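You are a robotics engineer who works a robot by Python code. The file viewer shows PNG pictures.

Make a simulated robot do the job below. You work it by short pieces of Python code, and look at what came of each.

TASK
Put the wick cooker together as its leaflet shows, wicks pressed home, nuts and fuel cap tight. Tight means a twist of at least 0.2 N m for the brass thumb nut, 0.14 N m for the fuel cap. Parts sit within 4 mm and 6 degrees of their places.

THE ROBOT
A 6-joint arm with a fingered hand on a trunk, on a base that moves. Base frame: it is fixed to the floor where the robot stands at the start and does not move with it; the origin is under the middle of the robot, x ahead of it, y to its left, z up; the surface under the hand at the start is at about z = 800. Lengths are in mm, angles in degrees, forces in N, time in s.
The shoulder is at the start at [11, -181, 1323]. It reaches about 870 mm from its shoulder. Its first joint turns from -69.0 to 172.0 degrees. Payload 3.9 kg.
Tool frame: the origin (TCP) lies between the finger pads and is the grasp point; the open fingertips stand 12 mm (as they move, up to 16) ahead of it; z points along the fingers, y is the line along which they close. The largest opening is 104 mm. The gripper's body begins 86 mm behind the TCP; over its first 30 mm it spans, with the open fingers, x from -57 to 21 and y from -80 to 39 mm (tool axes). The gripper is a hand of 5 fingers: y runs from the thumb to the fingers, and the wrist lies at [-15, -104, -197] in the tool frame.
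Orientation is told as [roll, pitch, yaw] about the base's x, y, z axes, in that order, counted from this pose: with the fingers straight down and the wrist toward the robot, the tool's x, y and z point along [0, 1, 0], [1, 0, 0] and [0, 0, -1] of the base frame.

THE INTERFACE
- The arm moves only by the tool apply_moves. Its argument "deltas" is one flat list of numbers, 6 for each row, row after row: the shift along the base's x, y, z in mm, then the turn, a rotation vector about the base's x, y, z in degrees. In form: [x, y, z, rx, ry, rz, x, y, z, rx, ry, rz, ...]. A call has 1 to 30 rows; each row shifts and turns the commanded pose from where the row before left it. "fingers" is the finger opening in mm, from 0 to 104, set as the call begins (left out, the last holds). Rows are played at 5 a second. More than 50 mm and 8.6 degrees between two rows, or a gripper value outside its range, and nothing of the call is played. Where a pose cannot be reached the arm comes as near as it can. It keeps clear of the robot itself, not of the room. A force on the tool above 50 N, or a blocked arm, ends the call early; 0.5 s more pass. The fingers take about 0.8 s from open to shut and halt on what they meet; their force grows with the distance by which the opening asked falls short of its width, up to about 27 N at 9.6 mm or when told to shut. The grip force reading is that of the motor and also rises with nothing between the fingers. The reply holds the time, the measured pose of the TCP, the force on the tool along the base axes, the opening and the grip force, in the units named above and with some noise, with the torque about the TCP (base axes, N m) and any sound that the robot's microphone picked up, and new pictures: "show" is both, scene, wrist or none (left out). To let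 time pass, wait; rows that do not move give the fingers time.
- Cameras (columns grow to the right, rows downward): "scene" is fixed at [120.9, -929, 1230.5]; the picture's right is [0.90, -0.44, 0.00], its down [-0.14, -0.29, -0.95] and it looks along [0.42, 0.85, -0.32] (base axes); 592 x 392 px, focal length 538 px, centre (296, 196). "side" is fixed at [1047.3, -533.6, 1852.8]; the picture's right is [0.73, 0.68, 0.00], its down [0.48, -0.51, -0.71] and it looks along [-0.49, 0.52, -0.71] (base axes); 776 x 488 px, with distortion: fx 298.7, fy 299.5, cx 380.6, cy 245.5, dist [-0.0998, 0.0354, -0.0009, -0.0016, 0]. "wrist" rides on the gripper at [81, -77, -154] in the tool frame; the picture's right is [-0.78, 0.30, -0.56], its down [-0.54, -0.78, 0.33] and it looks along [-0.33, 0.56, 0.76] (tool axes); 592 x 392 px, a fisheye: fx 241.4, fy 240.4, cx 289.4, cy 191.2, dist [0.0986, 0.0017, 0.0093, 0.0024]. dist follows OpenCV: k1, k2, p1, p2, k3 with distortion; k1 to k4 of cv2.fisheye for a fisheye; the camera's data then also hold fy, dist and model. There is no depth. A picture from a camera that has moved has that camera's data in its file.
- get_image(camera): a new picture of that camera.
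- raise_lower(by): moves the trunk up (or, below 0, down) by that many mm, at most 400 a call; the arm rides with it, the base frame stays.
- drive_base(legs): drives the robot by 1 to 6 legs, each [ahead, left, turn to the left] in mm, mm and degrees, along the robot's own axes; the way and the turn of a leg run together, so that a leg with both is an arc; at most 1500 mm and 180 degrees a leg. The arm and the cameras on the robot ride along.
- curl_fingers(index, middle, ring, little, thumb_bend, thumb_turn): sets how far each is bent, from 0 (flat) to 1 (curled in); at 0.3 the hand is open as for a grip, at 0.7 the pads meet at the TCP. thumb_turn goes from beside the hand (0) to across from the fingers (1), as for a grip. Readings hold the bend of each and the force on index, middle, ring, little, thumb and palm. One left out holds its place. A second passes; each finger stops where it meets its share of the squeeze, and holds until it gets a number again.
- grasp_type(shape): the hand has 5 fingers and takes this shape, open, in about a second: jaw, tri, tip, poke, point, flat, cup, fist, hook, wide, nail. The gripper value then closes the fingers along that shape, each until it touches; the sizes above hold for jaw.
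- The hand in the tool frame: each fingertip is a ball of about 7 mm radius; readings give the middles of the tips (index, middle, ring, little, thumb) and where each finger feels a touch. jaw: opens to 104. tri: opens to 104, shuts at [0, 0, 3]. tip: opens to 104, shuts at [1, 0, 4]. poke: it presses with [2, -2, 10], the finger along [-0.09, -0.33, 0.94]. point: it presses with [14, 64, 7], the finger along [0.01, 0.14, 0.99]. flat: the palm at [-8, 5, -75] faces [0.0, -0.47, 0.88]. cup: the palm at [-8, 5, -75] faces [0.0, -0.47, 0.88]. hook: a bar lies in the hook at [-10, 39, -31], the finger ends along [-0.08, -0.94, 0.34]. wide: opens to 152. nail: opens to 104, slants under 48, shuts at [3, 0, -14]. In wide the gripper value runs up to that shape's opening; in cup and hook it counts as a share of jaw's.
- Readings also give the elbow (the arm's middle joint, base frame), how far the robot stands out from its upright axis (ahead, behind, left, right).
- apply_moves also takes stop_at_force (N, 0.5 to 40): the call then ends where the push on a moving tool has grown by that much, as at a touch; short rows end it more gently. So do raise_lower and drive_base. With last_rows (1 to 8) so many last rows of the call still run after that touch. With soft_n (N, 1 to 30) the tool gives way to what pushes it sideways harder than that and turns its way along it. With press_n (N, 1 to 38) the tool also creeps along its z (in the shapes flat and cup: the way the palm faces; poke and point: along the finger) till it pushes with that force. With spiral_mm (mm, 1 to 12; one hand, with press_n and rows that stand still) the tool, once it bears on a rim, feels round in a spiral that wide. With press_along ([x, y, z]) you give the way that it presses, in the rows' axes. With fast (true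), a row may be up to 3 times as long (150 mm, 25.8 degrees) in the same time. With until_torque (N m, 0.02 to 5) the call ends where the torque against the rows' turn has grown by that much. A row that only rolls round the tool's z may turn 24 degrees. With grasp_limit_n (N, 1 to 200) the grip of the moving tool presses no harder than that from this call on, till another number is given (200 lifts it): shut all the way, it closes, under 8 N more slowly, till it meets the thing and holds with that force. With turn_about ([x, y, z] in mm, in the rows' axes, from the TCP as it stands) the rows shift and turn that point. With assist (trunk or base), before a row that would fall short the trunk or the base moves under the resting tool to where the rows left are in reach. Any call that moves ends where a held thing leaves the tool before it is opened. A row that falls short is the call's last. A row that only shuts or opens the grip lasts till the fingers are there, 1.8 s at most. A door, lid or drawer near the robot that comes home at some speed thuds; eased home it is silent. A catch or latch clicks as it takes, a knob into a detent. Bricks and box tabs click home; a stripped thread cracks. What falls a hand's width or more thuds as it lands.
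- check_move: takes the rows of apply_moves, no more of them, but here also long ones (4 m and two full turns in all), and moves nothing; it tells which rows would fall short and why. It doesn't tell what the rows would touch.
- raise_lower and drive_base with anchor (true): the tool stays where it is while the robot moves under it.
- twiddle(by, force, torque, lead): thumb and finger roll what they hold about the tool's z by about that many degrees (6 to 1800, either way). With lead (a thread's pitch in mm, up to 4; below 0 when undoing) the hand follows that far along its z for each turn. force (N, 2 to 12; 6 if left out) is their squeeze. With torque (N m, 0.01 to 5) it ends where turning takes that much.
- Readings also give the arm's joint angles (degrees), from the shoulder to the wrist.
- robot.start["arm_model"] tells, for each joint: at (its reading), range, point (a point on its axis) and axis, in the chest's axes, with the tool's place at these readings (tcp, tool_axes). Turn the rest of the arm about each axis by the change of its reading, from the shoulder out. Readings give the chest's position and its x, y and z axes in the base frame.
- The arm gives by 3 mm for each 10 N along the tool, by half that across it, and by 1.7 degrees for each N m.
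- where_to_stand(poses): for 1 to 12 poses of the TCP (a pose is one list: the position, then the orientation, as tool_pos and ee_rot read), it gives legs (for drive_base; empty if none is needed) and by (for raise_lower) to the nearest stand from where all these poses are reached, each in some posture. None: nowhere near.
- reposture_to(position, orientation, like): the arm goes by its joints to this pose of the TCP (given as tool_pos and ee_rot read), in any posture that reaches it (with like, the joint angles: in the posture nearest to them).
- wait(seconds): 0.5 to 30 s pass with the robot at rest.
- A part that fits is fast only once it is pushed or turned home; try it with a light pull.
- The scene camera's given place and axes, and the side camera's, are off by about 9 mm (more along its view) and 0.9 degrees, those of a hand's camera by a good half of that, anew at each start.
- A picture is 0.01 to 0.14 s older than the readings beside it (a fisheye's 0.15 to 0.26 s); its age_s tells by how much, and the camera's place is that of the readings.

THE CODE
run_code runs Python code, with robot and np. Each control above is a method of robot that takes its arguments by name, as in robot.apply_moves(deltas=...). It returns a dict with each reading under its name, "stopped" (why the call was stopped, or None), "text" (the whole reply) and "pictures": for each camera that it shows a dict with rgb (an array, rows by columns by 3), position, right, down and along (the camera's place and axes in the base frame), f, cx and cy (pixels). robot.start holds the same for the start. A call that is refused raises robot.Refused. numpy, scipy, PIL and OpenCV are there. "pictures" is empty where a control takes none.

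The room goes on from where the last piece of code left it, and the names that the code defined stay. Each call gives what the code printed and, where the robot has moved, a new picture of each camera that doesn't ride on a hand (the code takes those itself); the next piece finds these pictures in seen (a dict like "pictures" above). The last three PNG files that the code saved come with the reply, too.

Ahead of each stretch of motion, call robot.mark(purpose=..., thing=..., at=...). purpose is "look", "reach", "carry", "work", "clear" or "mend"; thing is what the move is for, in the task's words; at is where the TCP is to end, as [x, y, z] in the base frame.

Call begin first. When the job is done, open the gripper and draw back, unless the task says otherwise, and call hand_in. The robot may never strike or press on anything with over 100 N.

Request:
begin()

```text
The code runs in /workdir/runs/start0.
clock: 0.0
tool_pos: [477.3, -321.0, 1065.6]
ee_rot: [0.1, 0.0, 0.0]
wrist_force: [0.5, -0.4, -0.1]
moment: [-0.01, 0.03, -0.01]
finger_gap: 103.8
gripper_force: 0.1
shape: jaw
bend: [0.3, 0.3, 0.3, 0.3, 0.3, 0.97]
finger forces: [0.0, 0.0, 0.0, 0.0, 0.0, 0.0]
fingertips: [[6.2, 57.8, 2.9], [-10.5, 58.9, 4.2], [-28.4, 58.2, 0.1], [-42.9, 57.2, -20.0], [0.1, -58.9, 1.8]]
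joint angles: [20.1, 26.6, 0.0, 120.4, 25.6, -100.3, 13.1]
elbow: [142.0, -328.0, 1054.4]
trunk travel left (down, up): [-425.0, 32.0]
robot x, y, heading: [1.9, -3.7, -0.0]
stands out: [553.0, 284.0, 284.0, 402.0]
chest position: [-29.2, -3.8, 1322.9]
chest axes: [[1.0, 0.0, -0.0042], [0.0, 1.0, 0.0029], [0.0042, -0.0029, 1.0]]
at 0 s; pictures: scene, side
```

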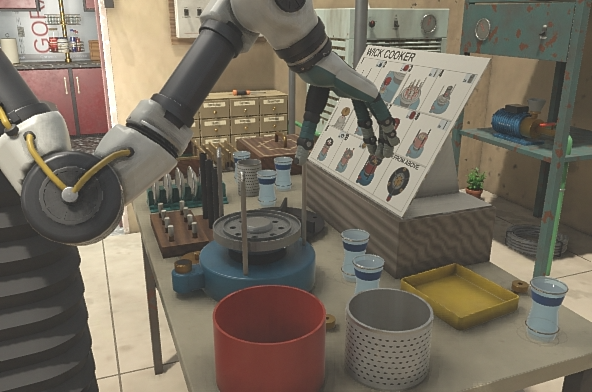

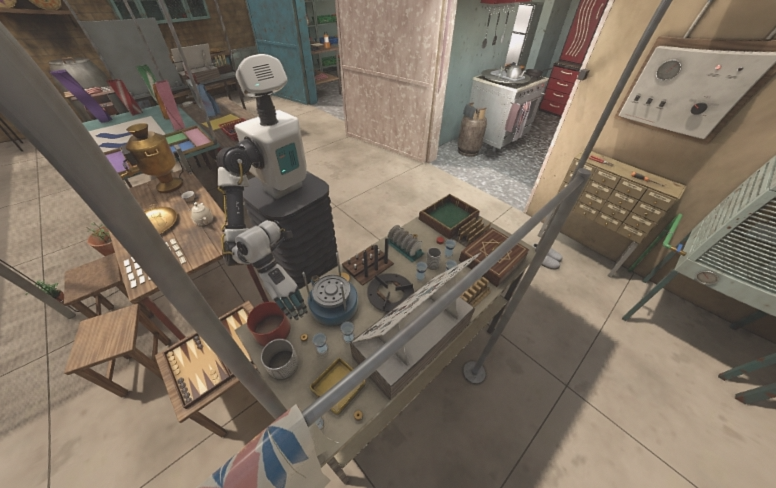

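```python
from PIL import Image
import cv2, os
print(robot.start.keys())
print(robot.start['arm_model'])
def save(p,name,s=2,box=None):
    im=Image.fromarray(p['rgb'] if isinstance(p,dict) else p)
    if box: im=im.crop(box)
    im=im.resize((int(im.width*s),int(im.height*s)),Image.LANCZOS); im.save(name)
r=robot.get_image(camera='wrist')
print(r.keys()); 
w=r['pictures']['wrist']; print({k:v for k,v in w.items() if k!='rgb'})
save(w,'w.png',2.5)
sc=robot.start['pictures']['scene']; sd=robot.start['pictures']['side']
print({k:v for k,v in sc.items() if k!='rgb'});print({k:v for k,v in sd.items() if k!='rgb'})
save(sc,'sc.png',3)
save(sd,'sd.png',5,(220,180,540,440))
```

```text
dict_keys(['stopped', 'text', 'clock', 'tool_pos', 'ee_rot', 'wrist_force', 'moment', 'finger_gap', 'gripper_force', 'shape', 'bend', 'finger forces', 'fingertips', 'joint angles', 'elbow', 'trunk travel left (down, up)', 'robot x, y, heading', 'stands out', 'chest position', 'chest axes', 'pictures', 'arm_model'])
{'at': [20.09, 26.58, 0.0, 120.4, 25.63, -100.33, 13.12], 'range': [[-66.0, 170.0], [-23.0, 147.0], [0.0, 0.0], [2.0, 144.0], [-164.0, 164.0], [-115.0, 115.0], [-172.0, 172.0]], 'point': [[39.1, -107.7, 1.4], [39.1, -177.4, 1.6], [69.6, -222.1, -81.6], [169.0, -326.3, -265.6], [254.5, -315.7, -212.1], [400.6, -328.7, -54.6], [433.8, -328.9, -98.4]], 'axis': [[0.0, -1.0, 0.0029], [-0.9389, -0.001, -0.3441], [0.0, 0.0, 0.0], [-0.154, -0.8931, 0.4227], [0.6542, 0.2285, 0.721], [0.1815, -0.9728, 0.1435], [0.6051, -0.0046, -0.7962]], 'slides': [False, False, False, False, False, False, False], 'tcp': [505.8, -314.8, -251.5], 'tool_axes': [[-0.0008, 1.0, -0.0063], [1.0, 0.0008, 0.0041], [0.0041, -0.0063, -1.0]]}
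dict_keys(['stopped', 'text', 'taken', 'pictures'])
{'position': array([ 401.4, -238.8, 1220.1]), 'right': array([ 0.2982, -0.7752,  0.5569]), 'down': array([-0.7763, -0.5364, -0.3311]), 'along': array([ 0.5554, -0.3336, -0.7617]), 'f': 241.4, 'cx': 289.4, 'cy': 191.2, 'fy': 240.4, 'dist': array([0.0986, 0.0017, 0.0093, 0.0024]), 'model': 'fisheye', 'age_s': 0.196}
{'position': array([ 120.9, -929. , 1230.5]), 'right': array([ 0.8963, -0.4434,  0.    ]), 'down': array([-0.1411, -0.2852, -0.948 ]), 'along': array([ 0.4203,  0.8498, -0.3182]), 'f': 538.5, 'cx': 296.0, 'cy': 196.0, 'age_s': 0.024}
{'position': array([1047.3, -533.6, 1852.8]), 'right': array([0.7293, 0.6842, 0.    ]), 'down': array([ 0.4824, -0.5142, -0.7091]), 'along': array([-0.4852,  0.5172, -0.7051]), 'f': 298.7, 'cx': 380.6, 'cy': 245.5, 'fy': 299.5, 'dist': array([-0.0998,  0.0354, -0.0009, -0.0016,  0.    ]), 'model': 'radial', 'age_s': 0.048}
at 0 s; pictures: w.png, sc.png, sd.png
```

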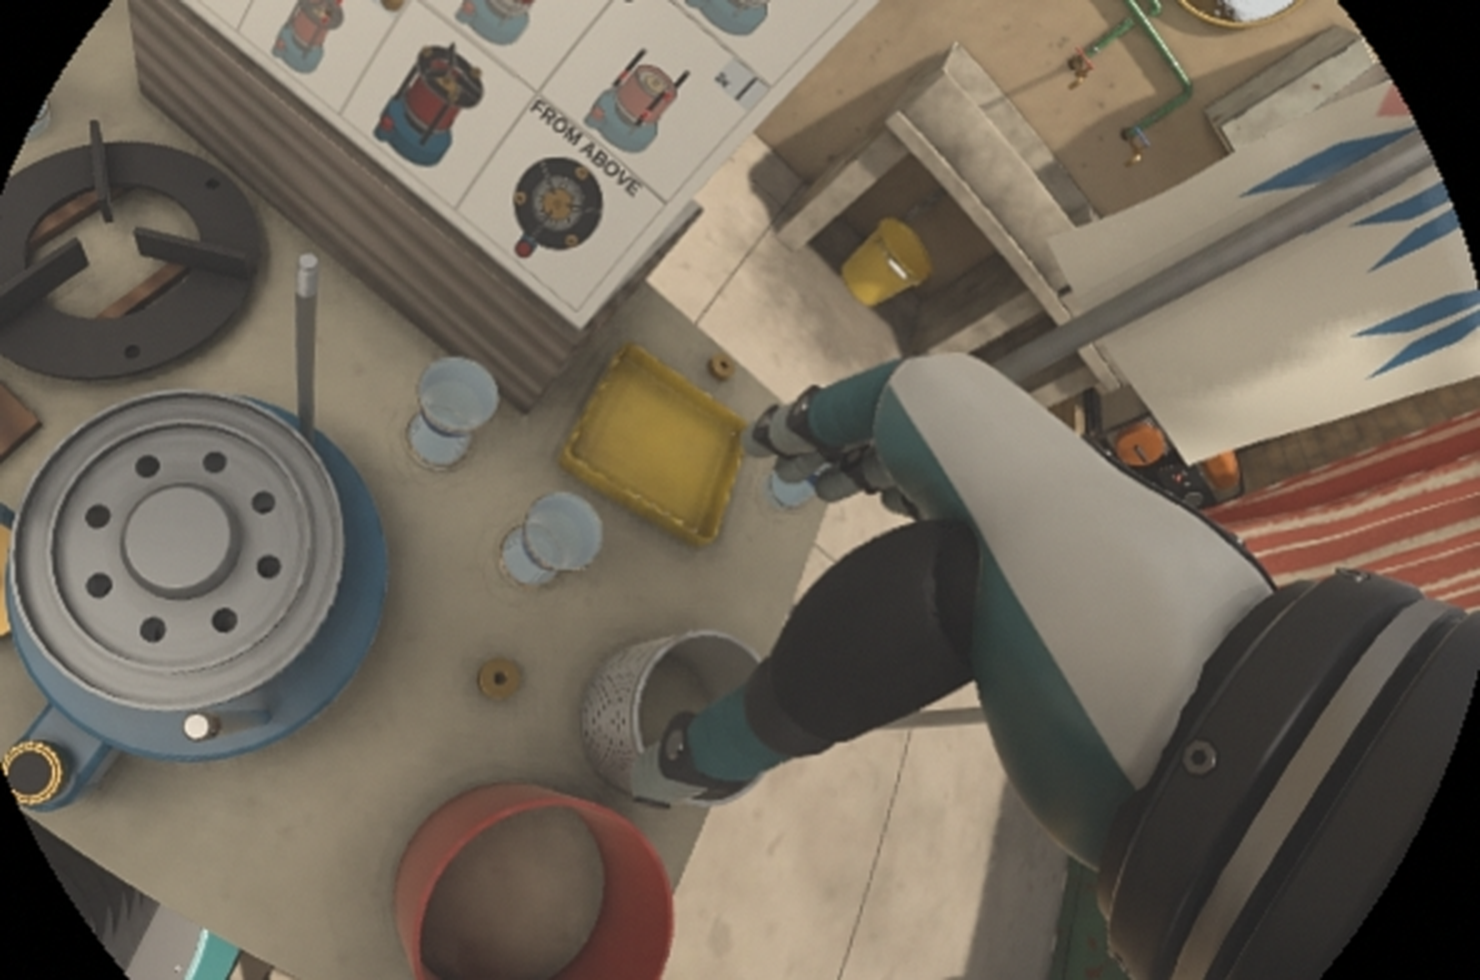

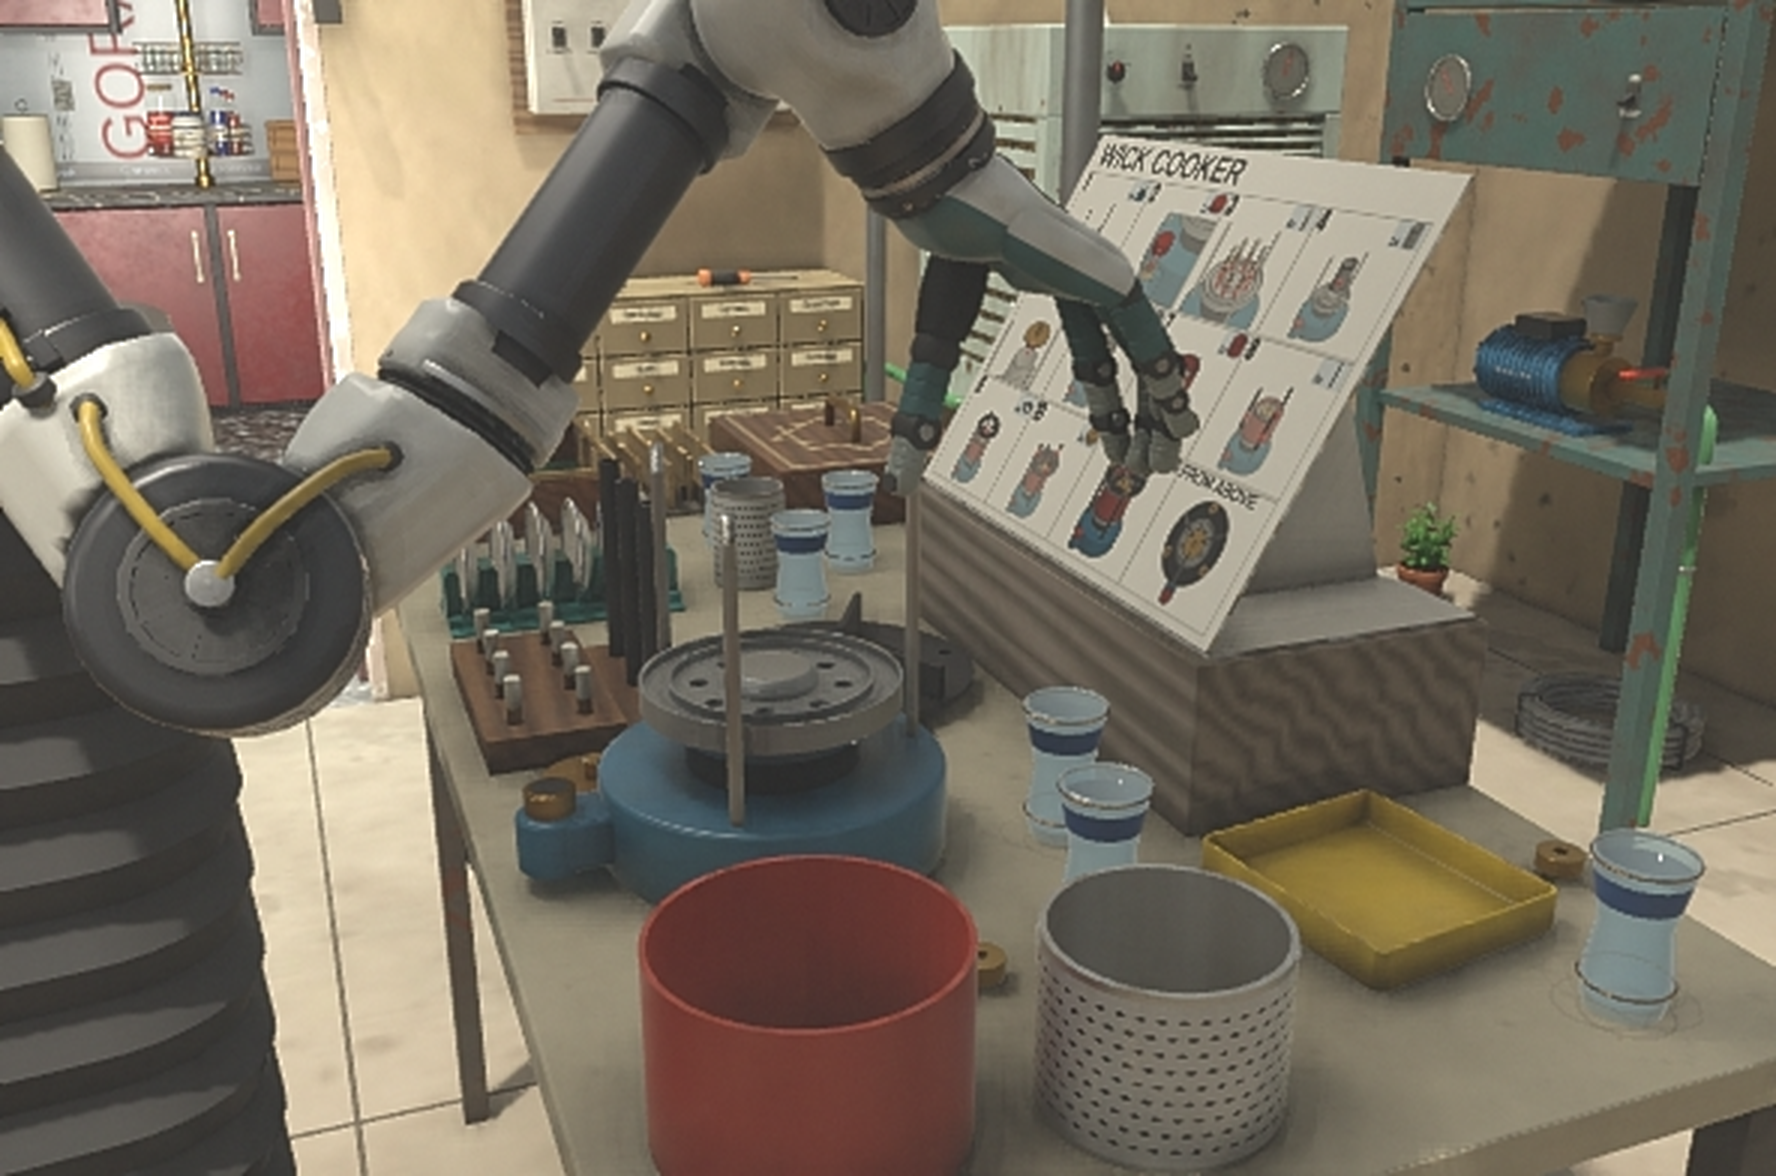

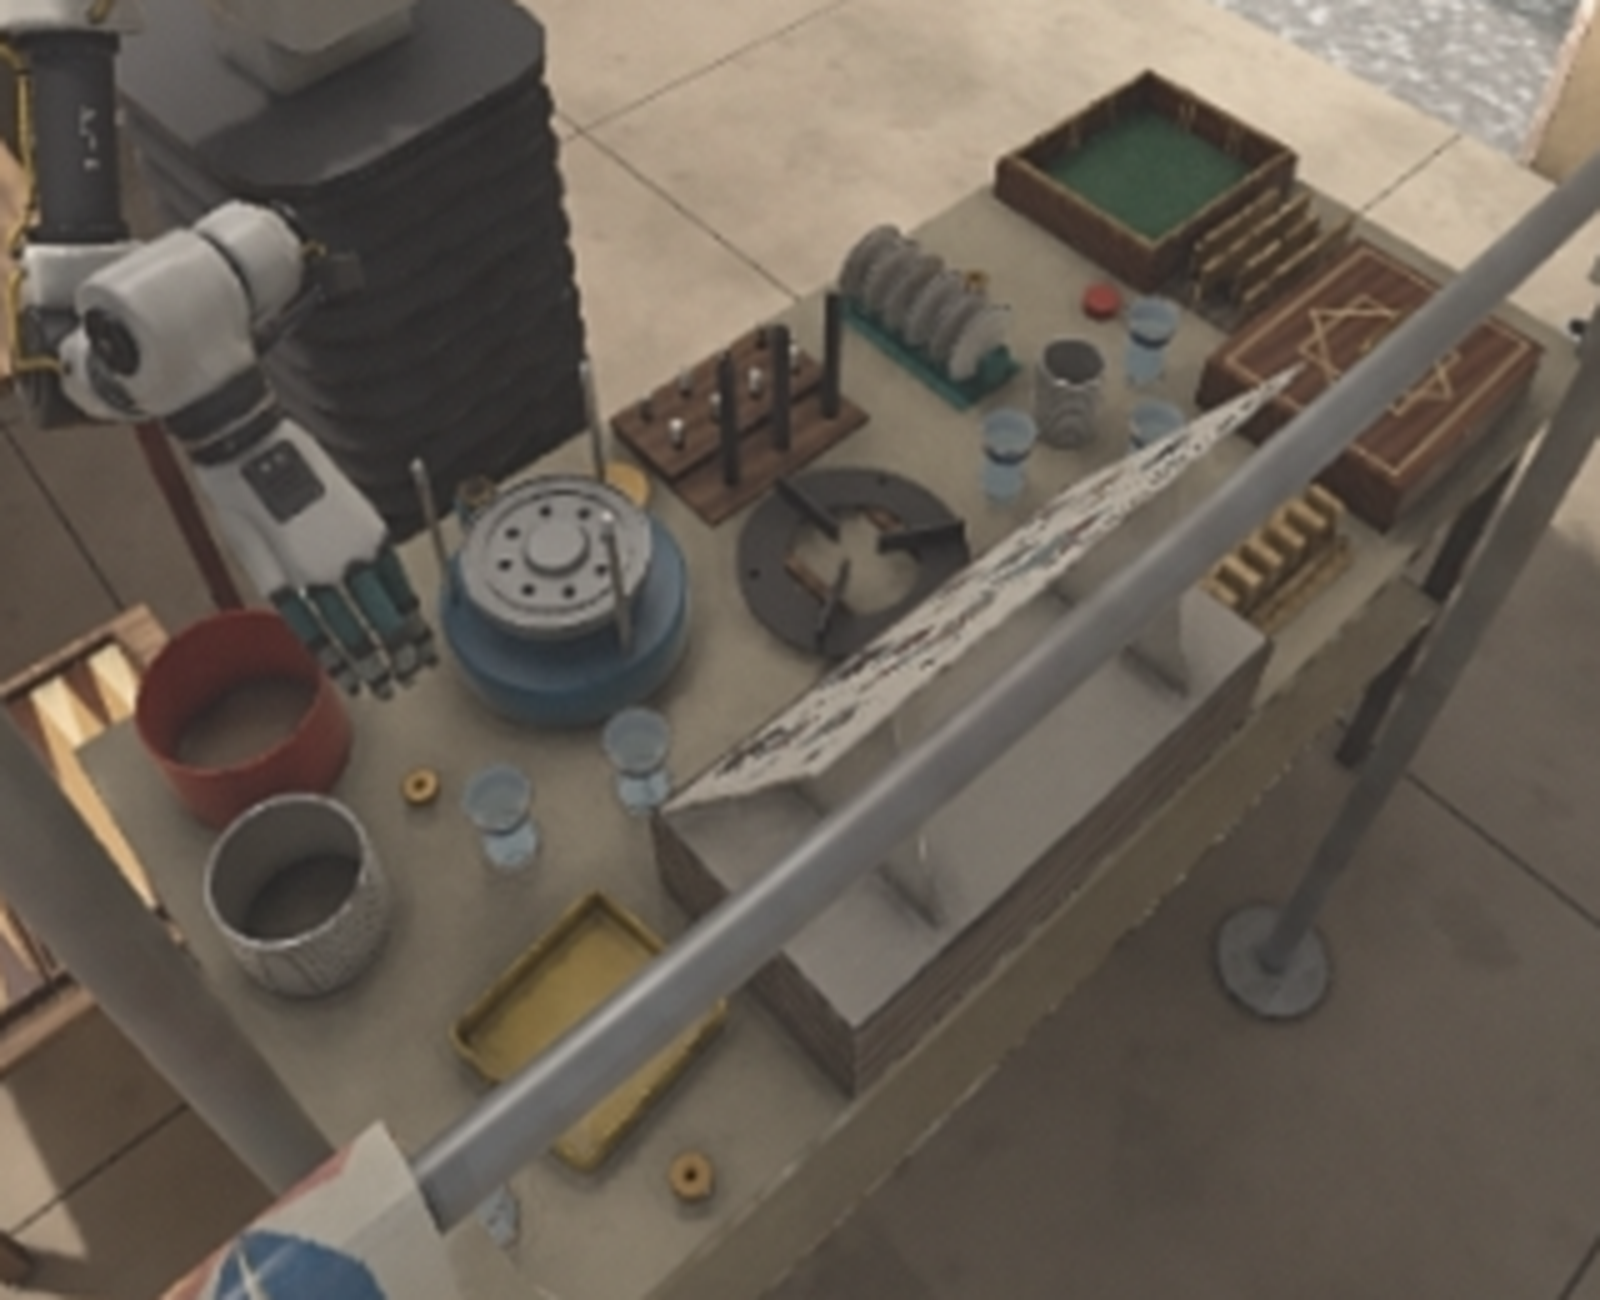

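```python
from scipy.spatial.transform import Rotation as Rot
from scipy.optimize import least_squares
np.set_printoptions(precision=1,suppress=True,linewidth=160)
def camR(p): return np.array([p['right'],p['down'],p['along']])
def proj(p,X):
    X=np.atleast_2d(np.array(X,float)); c=(X-np.array(p['position']))@camR(p).T
    m=p.get('model'); fx=p['f']; fy=p.get('fy',fx)
    if m=='fisheye':
        r=np.hypot(c[:,0],c[:,1]); th=np.arctan2(r,c[:,2]); k=p['dist']
        td=th*(1+k[0]*th**2+k[1]*th**4+k[2]*th**6+k[3]*th**8)
        s=td/np.maximum(r,1e-9); x=c[:,0]*s; y=c[:,1]*s
    else:
        x=c[:,0]/c[:,2]; y=c[:,1]/c[:,2]
        if m=='radial':
            k1,k2,p1,p2,k3=p['dist']; r2=x*x+y*y; g=1+k1*r2+k2*r2**2+k3*r2**3
            x,y=x*g+2*p1*x*y+p2*(r2+2*x*x), y*g+p1*(r2+2*y*y)+2*p2*x*y
    return np.stack([fx*x+p['cx'],fy*y+p['cy']],1)
def ray(p,uv):
    u,v=uv; m=p.get('model'); fx=p['f']; fy=p.get('fy',fx)
    x=(u-p['cx'])/fx; y=(v-p['cy'])/fy
    if m=='fisheye':
        td=np.hypot(x,y); k=p['dist']; th=td
        for i in range(30): th=td/(1+k[0]*th**2+k[1]*th**4+k[2]*th**6+k[3]*th**8)*0.5+0.5*th
        d=np.array([x/max(td,1e-9)*np.sin(th),y/max(td,1e-9)*np.sin(th),np.cos(th)])
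    else:
        if m=='radial':
            k1,k2,p1,p2,k3=p['dist']; x0,y0=x,y
            for i in range(30):
                r2=x*x+y*y; g=1+k1*r2+k2*r2**2+k3*r2**3
                x,y=(x0-(2*p1*x*y+p2*(r2+2*x*x)))/g,(y0-(p1*(r2+2*y*y)+2*p2*x*y))/g
        d=np.array([x,y,1.])
    d=d@camR(p); return d/np.linalg.norm(d)
def hit(p,uv,z):
    d=ray(p,uv); o=np.array(p['position']); return o+d*(z-o[2])/d[2]
def tri(obs):
    A=np.zeros((3,3)); b=np.zeros(3)
    for p,uv in obs:
        d=ray(p,uv); M=np.eye(3)-np.outer(d,d); A+=M; b+=M@np.array(p['position'])
    X=np.linalg.solve(A,b)
    return X,[np.round(proj(p,X)[0]-np.array(uv),1) for p,uv in obs]
def S(u,v): return ((u+.5)/3-.5,(v+.5)/3-.5)
def D(u,v): return ((u+.5)/5-.5+220,(v+.5)/5-.5+180)
def W(u,v): return ((u+.5)/2.5-.5,(v+.5)/2.5-.5)
w0=w; sc0=sc; sd0=sd
pts={'burner':[(sc,S(775,672)),(sd,D(556,545)),(w,W(178,539))],
'rodA':[(sc,S(726,520)),(sd,D(417,465)),(w,W(198,727))],
'rodB':[(sd,D(606,517)),(w,W(308,262))],
'rodC':[(sc,S(656,448)),(sd,D(585,368))],
'nut1':[(sc,S(984,955)),(sd,D(420,784)),(w,W(499,679))],
'nut2':[(sc,S(1560,850)),(sd,D(691,1173)),(w,W(722,367))],
'neck':[(sc,S(549,787)),(sd,D(478,493)),(w,W(32,772))],
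'leafBR':[(sc,S(1203,651)),(sd,D(662,806)),(w,W(580,327))],
'leafBL':[(sc,S(922,478)),],
'leafTR':[(sc,S(1473,175)),(sd,D(812,775))],
'leafTL':[(sc,S(1101,137)),(sd,D(1305,365))],
'red':[(sc,S(808,942)),(sd,D(232,690))],
'perf':[(sc,S(1168,930)),(sd,D(292,868))],
'small':[(sc,S(745,489)),(sd,D(1072,361))],
}
for k,o in pts.items():
    if len(o)>1: print(k,*tri(o))
for k,uv in dict(cap=D(1101,300),nut3=D(975,280),spreader=D(625,485),ring=D(855,560),wick1=D(677,440)).items(): print(k,hit(sd,uv,810))
def avg(cam,n=6):
    ps=[robot.get_image(camera=cam)['pictures'][cam] for i in range(n)]
    p=dict(ps[-1]); p['rgb']=np.mean([q['rgb'].astype(float) for q in ps],0).round().astype(np.uint8); return p
sc0=avg('scene'); sd0=avg('side'); w0=avg('wrist')
save(sc0,'a.png',7,(295,35,500,225))
save(sd0,'b.png',10,(330,200,480,320))
```

```text
burner [ 427.7 -146.6  907.8] [array([-5.2, -4. ]), array([2.1, 0.9]), array([7.3, 5.5])]
rodA [ 376.3 -216.  1020. ] [array([-5.9, -4.5]), array([2.6, 1.5]), array([10.7,  7.9])]
rodB [ 509.7 -156.8 1037.4] [array([ 1. , -1.3]), array([4.7, 4.8])]
rodC [ 390.5  -77.1 1022.9] [array([-3.4, -3.2]), array([0.4, 2. ])]
nut1 [ 461.6 -327.6  812.6] [array([-5.2, -1.2]), array([2. , 0.7]), array([4.7, 2.4])]
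nut2 [ 805.8 -376.8  811.7] [array([-0.5, -0.6]), array([ 1.3, -0.3]), array([1. , 1.7])]
neck [ 301.3 -134.3  857.6] [array([-4.7, -3.2]), array([2. , 0.2]), array([8.6, 3.7])]
leafBR [ 651.3 -245.5  915.3] [array([-2. , -3.3]), array([1.5, 0.9]), array([1. , 4.5])]
leafTR [ 798.3 -262.9 1166.6] [array([-1.9, -1.1]), array([-0. ,  1.4])]
leafTL [ 837.1  159.2 1168. ] [array([-1.8, -1.6]), array([0.3, 1.6])]
red [ 340.9 -402.   893.1] [array([-3.3, -2.5]), array([-0. ,  1.3])]
perf [ 484.9 -448.3  884.1] [array([-2.3, -1.5]), array([-0.2,  1. ])]
small [590.7 306.4 882.8] [array([-2.2, -2. ]), array([0.3, 1.6])]
cap [520.  467.8 810. ]
nut3 [407.8 403.1 810. ]
spreader [347.1 -23.5 810. ]
ring [552.9  56.3 810. ]
wick1 [342.3  45.3 810. ]
at 0 s; pictures: a.png, b.png
```

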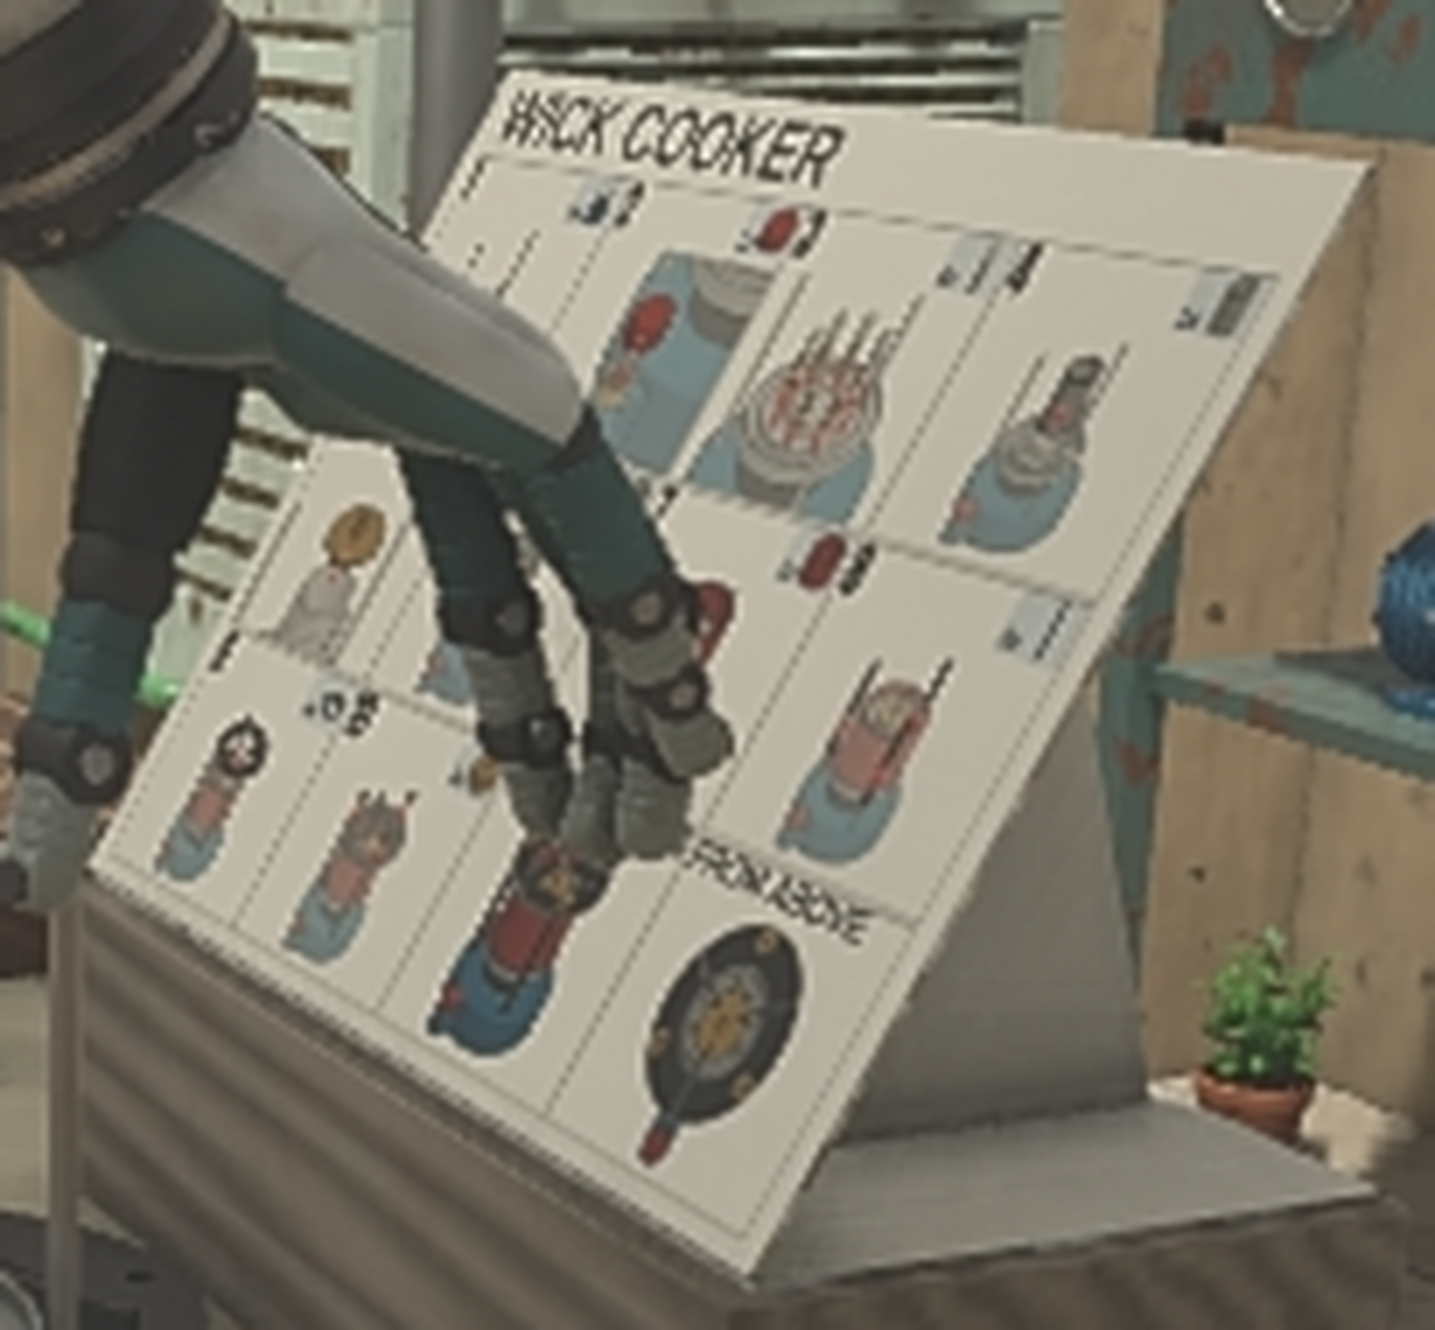

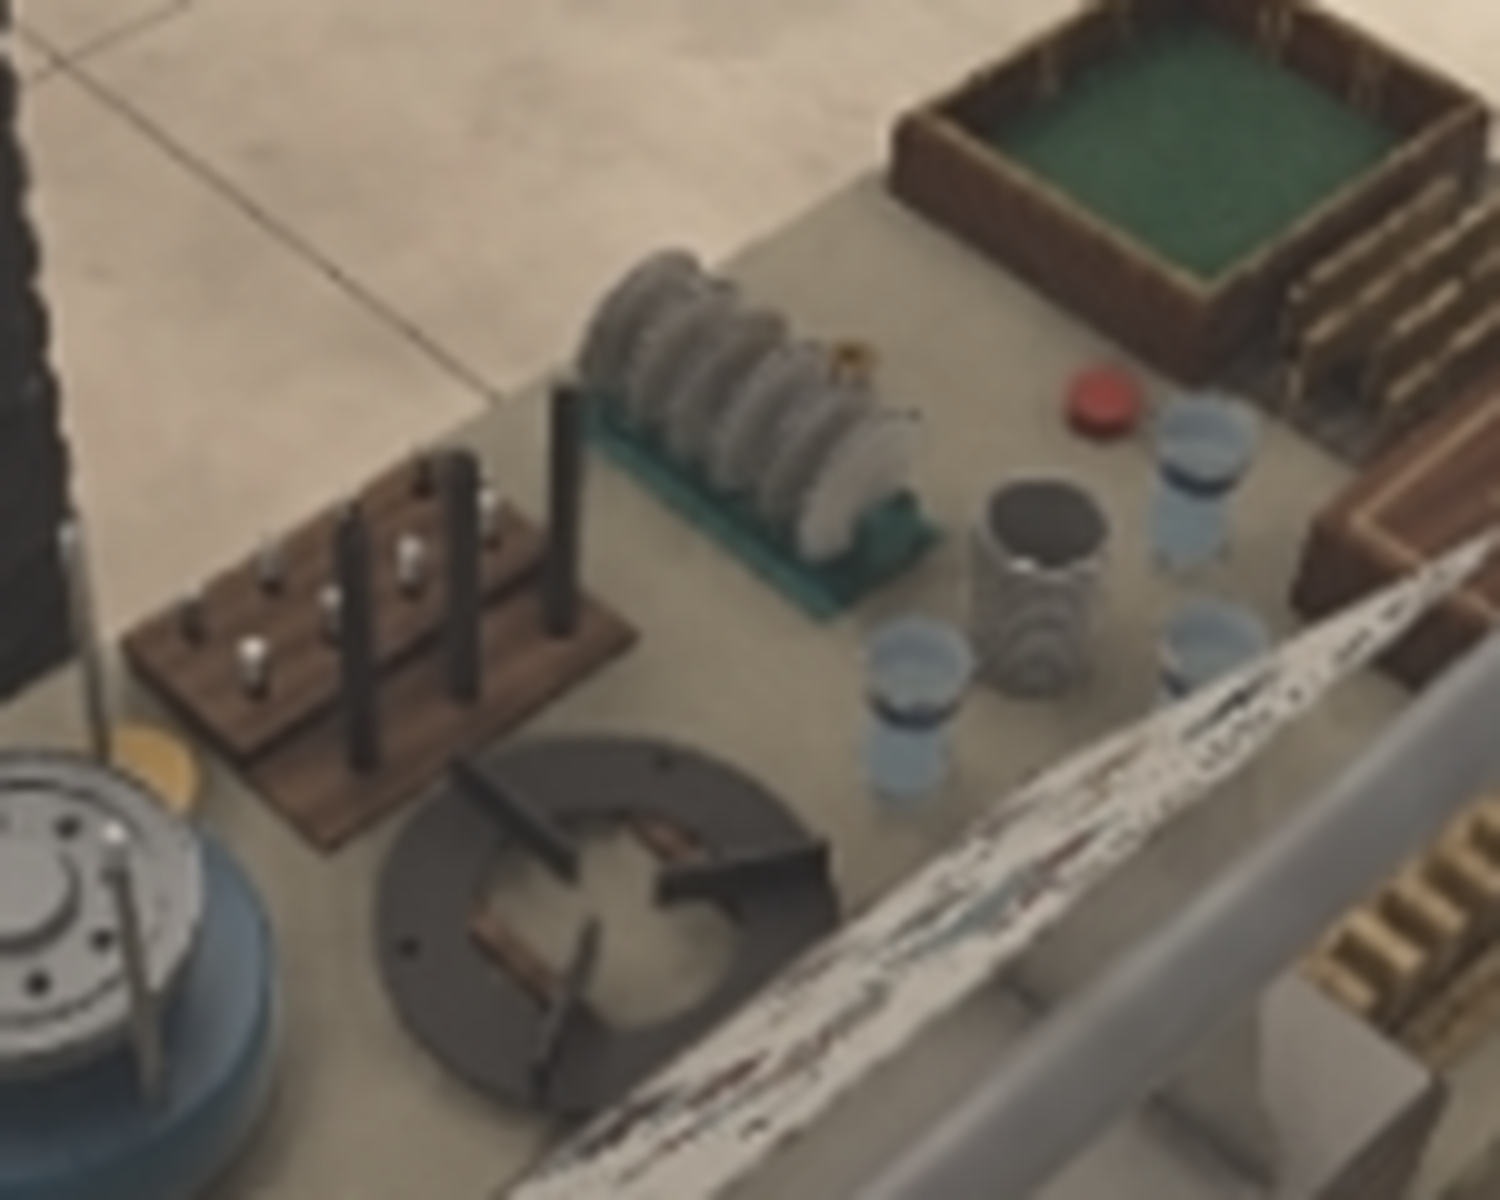

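```python
am=robot.start['arm_model']
R0=np.array([[0,1,0],[1,0,0],[0,0,-1.]]).T
def Rrpy(rpy): return Rot.from_euler('xyz',rpy,degrees=True).as_matrix()@R0
def rpyR(R): return Rot.from_matrix(R@R0.T).as_euler('xyz',degrees=True)
AT=np.array(am['at']); PT=np.array(am['point']); AX=np.array(am['axis']); RG=np.array(am['range'])
def rod(a,t):
    K=np.array([[0,-a[2],a[1]],[a[2],0,-a[0]],[-a[1],a[0],0]]); return np.eye(3)+np.sin(t)*K+(1-np.cos(t))*K@K
JJ=[0,1,3,4,5,6]
AXn=AX/np.maximum(np.linalg.norm(AX,axis=1,keepdims=True),1e-9)
def fk(q,full=False):
    R=np.eye(3); t=np.zeros(3); ps=[];axs=[]
    for j in JJ:
        ps.append(R@PT[j]+t); axs.append(R@AXn[j])
        Rj=rod(AXn[j],np.radians(q[j]-AT[j])); tj=PT[j]-Rj@PT[j]
        t=R@tj+t; R=R@Rj
    P=R@np.array(am['tcp'])+t; Rt=R@np.array(am['tool_axes']).T
    return (P,Rt,np.array(ps),np.array(axs)) if full else (P,Rt)
def ik(P,R,chest,q0,head=0,it=60):
    H=rod([0,0,1],np.radians(head)); Pc=H.T@(np.array(P,float)-chest); Rc=H.T@R; q=np.array(q0,float)
    for i in range(it):
        p,r,ps,axs=fk(q,True); e=np.r_[Pc-p,200*Rot.from_matrix(Rc@r.T).as_rotvec()]
        if np.linalg.norm(e)<0.2: break
        J=np.r_[np.cross(axs,p-ps).T,200*axs.T]
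        dq=np.degrees(J.T@np.linalg.solve(J@J.T+25*np.eye(6),e)); dq*=min(1,15/np.abs(dq).max())
        q[JJ]+=dq; q=np.clip(q,RG[:,0],RG[:,1])
    return q,np.linalg.norm(e)
ch0=np.array(robot.start['chest position']); q0=np.array(robot.start['joint angles'])
print(ik([477.3,-321,1065.6],Rrpy([0,0,0]),ch0,q0))
def yawrange(P,chest,tilt=(0,0)):
    q,e=ik(P,Rrpy([0,0,0]),chest,q0); out=[]
    best=[]
    for y0 in (0,40,80,-40):
        q,e=ik(P,Rrpy([0,0,y0]),chest,q0)
        if e<1: break
    else: return None
    res=[]
    for s in (-1,1):
        qq=q.copy(); y=y0
        while abs(y)<200:
            q2,e=ik(P,Rrpy([0,0,y+5*s]),chest,qq,it=25)
            if e>1: break
            qq=q2;y+=5*s
        res.append(y)
    return res
T=dict(cap=[520,468,812],neck=[301,-134,865],wick=[340,90,850],burn=[428,-147,925],burnhi=[428,-147,1130],inner=[590,306,870],red=[341,-402,880],perf=[485,-448,870],nut2=[806,-377,808],nut3=[408,403,808],ring=[553,56,830])
for dx,dy,dz in [(0,0,0),(0,0,-100),(0,150,0),(0,150,-100),(0,300,-100),(0,300,0),(-80,150,-100),(0,400,-100)]:
    print((dx,dy,dz),{k:yawrange(v,ch0+[dx,dy,dz]) for k,v in T.items()})
```

```text
(array([ 19.4,  27.2,   0. , 119.7,  26.4, -99.1,  13.4]), np.float64(0.08099782269338025))
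(0, 0, 0) {'cap': None, 'neck': [20, 95], 'wick': None, 'burn': [0, 90], 'burnhi': None, 'inner': None, 'red': [-110, 115], 'perf': [-145, 75], 'nut2': None, 'nut3': None, 'ring': [55, 85]}
(0, 0, -100) {'cap': None, 'neck': [30, 75], 'wick': None, 'burn': [10, 60], 'burnhi': None, 'inner': None, 'red': [70, 110], 'perf': [-125, 100], 'nut2': None, 'nut3': None, 'ring': [70, 110]}
(0, 150, 0) {'cap': None, 'neck': [-115, 115], 'wick': [55, 100], 'burn': [-110, 100], 'burnhi': [0, 80], 'inner': None, 'red': [-140, 15], 'perf': [-105, 15], 'nut2': None, 'nut3': None, 'ring': [-90, 95]}
(0, 150, -100) {'cap': None, 'neck': [75, 120], 'wick': None, 'burn': [-85, 90], 'burnhi': [20, 65], 'inner': None, 'red': [50, 95], 'perf': [-125, 30], 'nut2': None, 'nut3': None, 'ring': [-5, 120]}
(0, 300, -100) {'cap': None, 'neck': None, 'wick': [-20, 100], 'burn': [25, 85], 'burnhi': [25, 60], 'inner': [40, 100], 'red': [0, 25], 'perf': None, 'nut2': None, 'nut3': None, 'ring': [-135, 110]}
(0, 300, 0) {'cap': None, 'neck': [35, 120], 'wick': [-55, 105], 'burn': [-120, 100], 'burnhi': [40, 75], 'inner': [25, 80], 'red': [-135, 10], 'perf': None, 'nut2': None, 'nut3': None, 'ring': [-105, 85]}
(-80, 150, -100) {'cap': None, 'neck': [-95, 100], 'wick': None, 'burn': [-95, 85], 'burnhi': None, 'inner': None, 'red': [0, 80], 'perf': [-85, 0], 'nut2': None, 'nut3': None, 'ring': [-70, 75]}
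(0, 400, -100) {'cap': None, 'neck': [70, 110], 'wick': [-95, 25], 'burn': [15, 75], 'burnhi': [15, 40], 'inner': [-15, 105], 'red': None, 'perf': None, 'nut2': None, 'nut3': None, 'ring': [-130, 85]}
at 0 s; pictures: none, as the robot has not moved
```

```python
def rodB(a,t):
    K=np.array([[0,-a[2],a[1]],[a[2],0,-a[0]],[-a[1],a[0],0]]); return np.eye(3)+np.sin(t)[:,None,None]*K+(1-np.cos(t))[:,None,None]*(K@K)
TCP0=np.array(am['tcp']); TA0=np.array(am['tool_axes']).T
u_,_,v_=np.linalg.svd(TA0); TA0=u_@v_
def fkB(Q):
    n=len(Q); R=np.tile(np.eye(3),(n,1,1)); t=np.zeros((n,3)); ps=[];axs=[]
    for j in JJ:
        ps.append(R@PT[j]+t); axs.append(R@AXn[j])
        Rj=rodB(AXn[j],np.radians(Q[:,j]-AT[j])); tj=PT[j]-Rj@PT[j]
        t=np.einsum('nij,nj->ni',R,tj)+t; R=R@Rj
    return R@TCP0+t,R@TA0,np.stack(ps,1),np.stack(axs,1)
def ikB(Pc,Rc,Q,it=40):
    Q=Q.copy()
    for i in range(it):
        p,r,ps,axs=fkB(Q); e=np.c_[Pc-p,200*Rot.from_matrix(Rc@r.transpose(0,2,1)).as_rotvec()]
        J=np.concatenate([np.cross(axs,p[:,None]-ps),200*axs],2).transpose(0,2,1)
        dq=np.degrees(np.einsum('nji,nj->ni',J,np.linalg.solve(J@J.transpose(0,2,1)+25*np.eye(6),e[...,None])[...,0]))
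        dq*=np.minimum(1,20/np.maximum(np.abs(dq).max(1),1e-9))[:,None]
        Q[:,JJ]+=dq; Q=np.clip(Q,RG[:,0],RG[:,1])
    return Q,np.linalg.norm(e,axis=1)
def Rz(a): return rod([0,0,1],np.radians(a))
def tochest(P,R,stand):
    x,y,h,dz=stand; H=Rz(h); c=np.array([x,y,1323+dz])+H@np.array([-31,0,0.])
    return H.T@(np.array(P,float)-c),H.T@R
def margin(Q): return np.minimum(Q-RG[:,0],RG[:,1]-Q)[:,JJ].min(1)
yaws=np.arange(-150,151,15)
def ymap(P,stand,tilt=np.eye(3),seeds=None):
    PR=[tochest(P,Rz(y)@tilt@R0,stand) for y in yaws]
    Pc=np.array([a for a,b in PR]); Rc=np.array([b for a,b in PR])
    Q=np.tile(q0,(len(yaws),1)); Q[:,6]=np.clip(13-yaws,-160,160)
    Q,e=ikB(Pc,Rc,Q); m=margin(Q)
    return ''.join(('#' if mm>8 else '+') if ee<1 else '.' for ee,mm in zip(e,m)),Q
print(yaws)
for z in (820,920,1020,1130):
  for x in (300,430,560):
    print('z',z,'x',x,'  '.join(f"{y}:"+ymap([x,y,z],(0,0,0,0))[0] for y in (-550,-450,-350,-250,-150,-50)))
```

```text
[-150 -135 -120 -105  -90  -75  -60  -45  -30  -15    0   15   30   45   60   75   90  105  120  135  150]
z 820 x 300 -550:+################....  -450:.++###############+..  -350:..+###############+..  -250:..+#++############...  -150:..........+######+...  -50:..............++++...
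z 820 x 430 -550:..###########........  -450:################.....  -350:++################+++  -250:.+###############++..  -150:.++++...++#######++..  -50:............++####+++
z 820 x 560 -550:.......##............  -450:.....#######.........  -350:....##########.......  -250:....############.....  -150:....++++########.....  -50:.........+++#####....
z 920 x 300 -550:..+##.........###+...  -450:....+##........###+..  -350:....+#####.....###+..  -250:...+++++#++++#####...  -150:...........++++#+....  -50:.....................
z 920 x 430 -550:###############......  -450:..++############+....  -350:...+#############....  -250:...+############+....  -150:..........+#####+....  -50:..............+++....
z 920 x 560 -550:....#######..........  -450:...###########.......  -350:..##############.....  -250:..###############....  -150:...+++++++########...  -50:...........++#####...
z 1020 x 300 -550:................#....  -450:.................#+..  -350:.................#+..  -250:.......+........##...  -150:...............+.....  -50:.....................
z 1020 x 430 -550:...+#####..####+.....  -450:.....+####..####.....  -350:.....++#########+....  -250:....++##########+....  -150:..........+++++......  -50:.....................
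z 1020 x 560 -550:...#########.........  -450:..#############......  -350:.+++############+....  -250:...++##########++.+..  -150:...+++++++#####++....  -50:............++##++...
z 1130 x 300 -550:................##...  -450:.....................  -350:.................#+..  -250:................##...  -150:................+....  -50:.....................
z 1130 x 430 -550:.....+#.....##+......  -450:.......+.....##+.....  -350:.........+######.....  -250:............###+.....  -150:.....................  -50:.....................
z 1130 x 560 -550:...##########........  -450:..+++#########+......  -350:....+++#######+......  -250:.....++####++++......  -150:.....+++++#+++.......  -50:............+++......
at 0 s; pictures: none, as the robot has not moved
```

```python
print('wall base',hit(sd0,(430,162),0),hit(sd0,(345,135),0),hit(sd0,(520,215),0))
LAST=robot.start; LOG={'w0':w0}
def upd(r,quiet=False):
    global LAST
    LAST=r
    if not quiet:
        print('t',r['clock'],'P',r['tool_pos'],'rpy',r['ee_rot'],'F',r['wrist_force'],'M',r['moment'],'gap',r['finger_gap'],'gf',r['gripper_force'],'stop',r['stopped'])
        ex=[l for l in r['text'].split('\n') if l.split(':')[0] not in r and l.strip()]
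        if ex: print('   ',ex)
    return r
def pose(): return np.array(LAST['tool_pos'],float),Rrpy(LAST['ee_rot'])
def stand():
    x,y,h=LAST['robot x, y, heading']; return (x,y,h,LAST['chest position'][2]-1323)
def mkrows(wps,step=45,astep=8,start=None,ease=True):
    P,R=start if start is not None else pose(); Ps=[P];Rs=[R]
    for p,r in wps:
        Ps.append(np.array(p,float)); Rs.append(Rs[-1] if r is None else (Rz(r)@R0 if np.isscalar(r) else np.array(r)))
    L=[max(np.linalg.norm(Ps[i+1]-Ps[i])/step,np.degrees(Rot.from_matrix(Rs[i+1]@Rs[i].T).magnitude())/astep,1e-6) for i in range(len(wps))]
    rows=[];pp,rr=P,R
    for i,l in enumerate(L):
        n=int(np.ceil(l)); fr=list(np.arange(1,n+1)/n)
        if ease and i==len(L)-1 and l>0.6: 
            n=int(np.ceil(l+0.6)); w_=np.ones(n); w_[-1]=0.4; fr=list(np.cumsum(w_)/w_.sum())
        rv=Rot.from_matrix(Rs[i+1]@Rs[i].T).as_rotvec()
        for f in fr:
            p=Ps[i]+(Ps[i+1]-Ps[i])*f; r=Rot.from_rotvec(rv*f).as_matrix()@Rs[i]
            rows.append(np.r_[p-pp,Rot.from_matrix(r@rr.T).as_rotvec(degrees=True)]); pp,rr=p,r
    return np.array(rows)
def flat(rows): return [float(round(v,3)) for v in np.array(rows).ravel()]
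def chk(wps,**k): 
    rows=mkrows(wps,**k); print(len(rows),robot.check_move(deltas=flat(rows))['text'])
def go(wps,step=45,astep=8,ease=True,**k):
    rows=mkrows(wps,step,astep,ease=ease); assert len(rows)<=30,len(rows)
    return upd(robot.apply_moves(deltas=flat(rows),**k))
def snap(name,n=3,s=2.5,fn='w.png'):
    robot.get_image(camera='wrist'); p=avg('wrist',n); p['tool']=pose(); p['tips']=LAST['fingertips']; LOG[name]=p
    if fn: save(p,fn,s)
    return p
chk([([560,-300,1115],20)])
```

```text
wall base [-782.2 2312.8    0. ] [-2125.5  2106.4     0. ] [ 499.5 2101.4    0. ]
4 every row is in reach
fingertips at the last pose, as now bent (base frame): [[612.0, -273.0, 1113.0], [619.0, -289.0, 1112.0], [624.0, -305.0, 1116.0], [628.0, -319.0, 1135.0], [504.0, -319.0, 1114.0]]
at 0 s; pictures: scene, side
```

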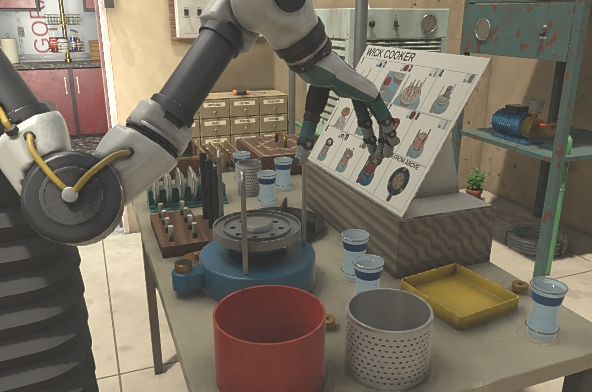

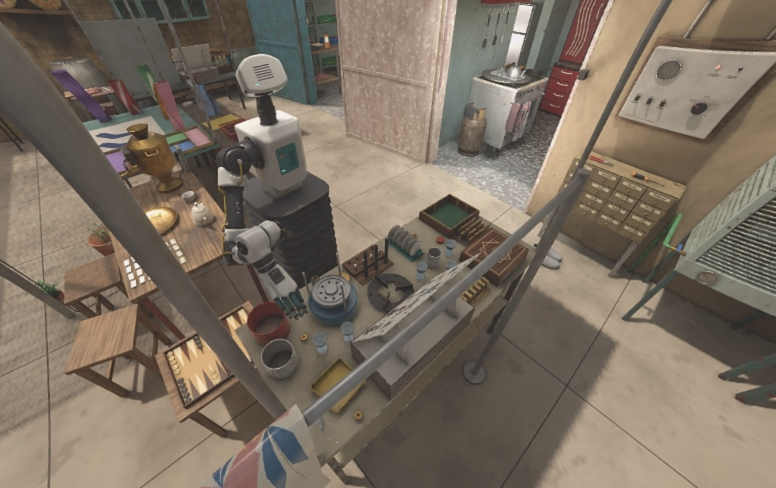

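```python
print('edge',hit(sc0,S(570,1170),800),hit(sc0,S(440,720),800),hit(sc0,S(400,610),800),'leg',hit(sc0,S(476,1120),0))
print('edge sd',hit(sd0,D(75,750),800),hit(sd0,D(590,432),800),hit(sd0,D(995,180),800))
robot.mark(purpose='reach',thing='fuel cap',at=[520,468,812])
go([([560,-300,1115],20)])
r=upd(robot.drive_base(legs=[[0,340,0]])); print(r['text'])
p=snap('w1',5)
```

```text
edge [ 246.7 -383.8  800. ] [295.  106.1 800. ] [312.6 347.8 800. ] leg [403.8 769.7   0. ]
edge sd [ 223.7 -505.2  800. ] [268.9   1.7 800. ] [316.1 555.5 800. ]
t 1.9 P [559.6, -300.4, 1116.6] rpy [0.0, 0.1, 20.1] F [0.8, -0.2, -1.0] M [0.03, 0.01, -0.01] gap 103.8 gf 0.1 stop None
t 4.7 P [558.1, 39.2, 1115.2] rpy [0.1, 0.1, 19.9] F [0.3, 0.6, 0.6] M [0.0, 0.0, -0.01] gap 103.8 gf 0.0 stop None
clock: 4.7
tool_pos: [558.1, 39.2, 1115.2]
ee_rot: [0.1, 0.1, 19.9]
wrist_force: [0.3, 0.6, 0.6]
moment: [0.0, 0.0, -0.01]
finger_gap: 103.8
gripper_force: 0.0
shape: jaw
bend: [0.3, 0.3, 0.3, 0.3, 0.3, 0.97]
finger forces: [0.0, 0.0, 0.0, 0.0, 0.1, 0.0]
fingertips: [[6.2, 57.8, 2.9], [-10.5, 58.9, 4.2], [-28.4, 58.2, 0.1], [-42.9, 57.2, -20.0], [0.1, -58.9, 1.8]]
joint angles: [41.0, 19.7, 0.0, 100.2, 32.5, -104.1, -9.8]
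elbow: [237.4, 43.1, 1108.4]
trunk travel left (down, up): [-425.0, 32.0]
robot x, y, heading: [-1.1, 336.7, -0.1]
stands out: [637.0, 284.0, 284.0, 391.0]
chest position: [-27.1, 337.0, 1321.8]
chest axes: [[1.0, -0.0044, -0.0048], [0.0044, 1.0, 0.0019], [0.0048, -0.0019, 1.0]]
at 5 s; pictures: scene, side, w.png
```

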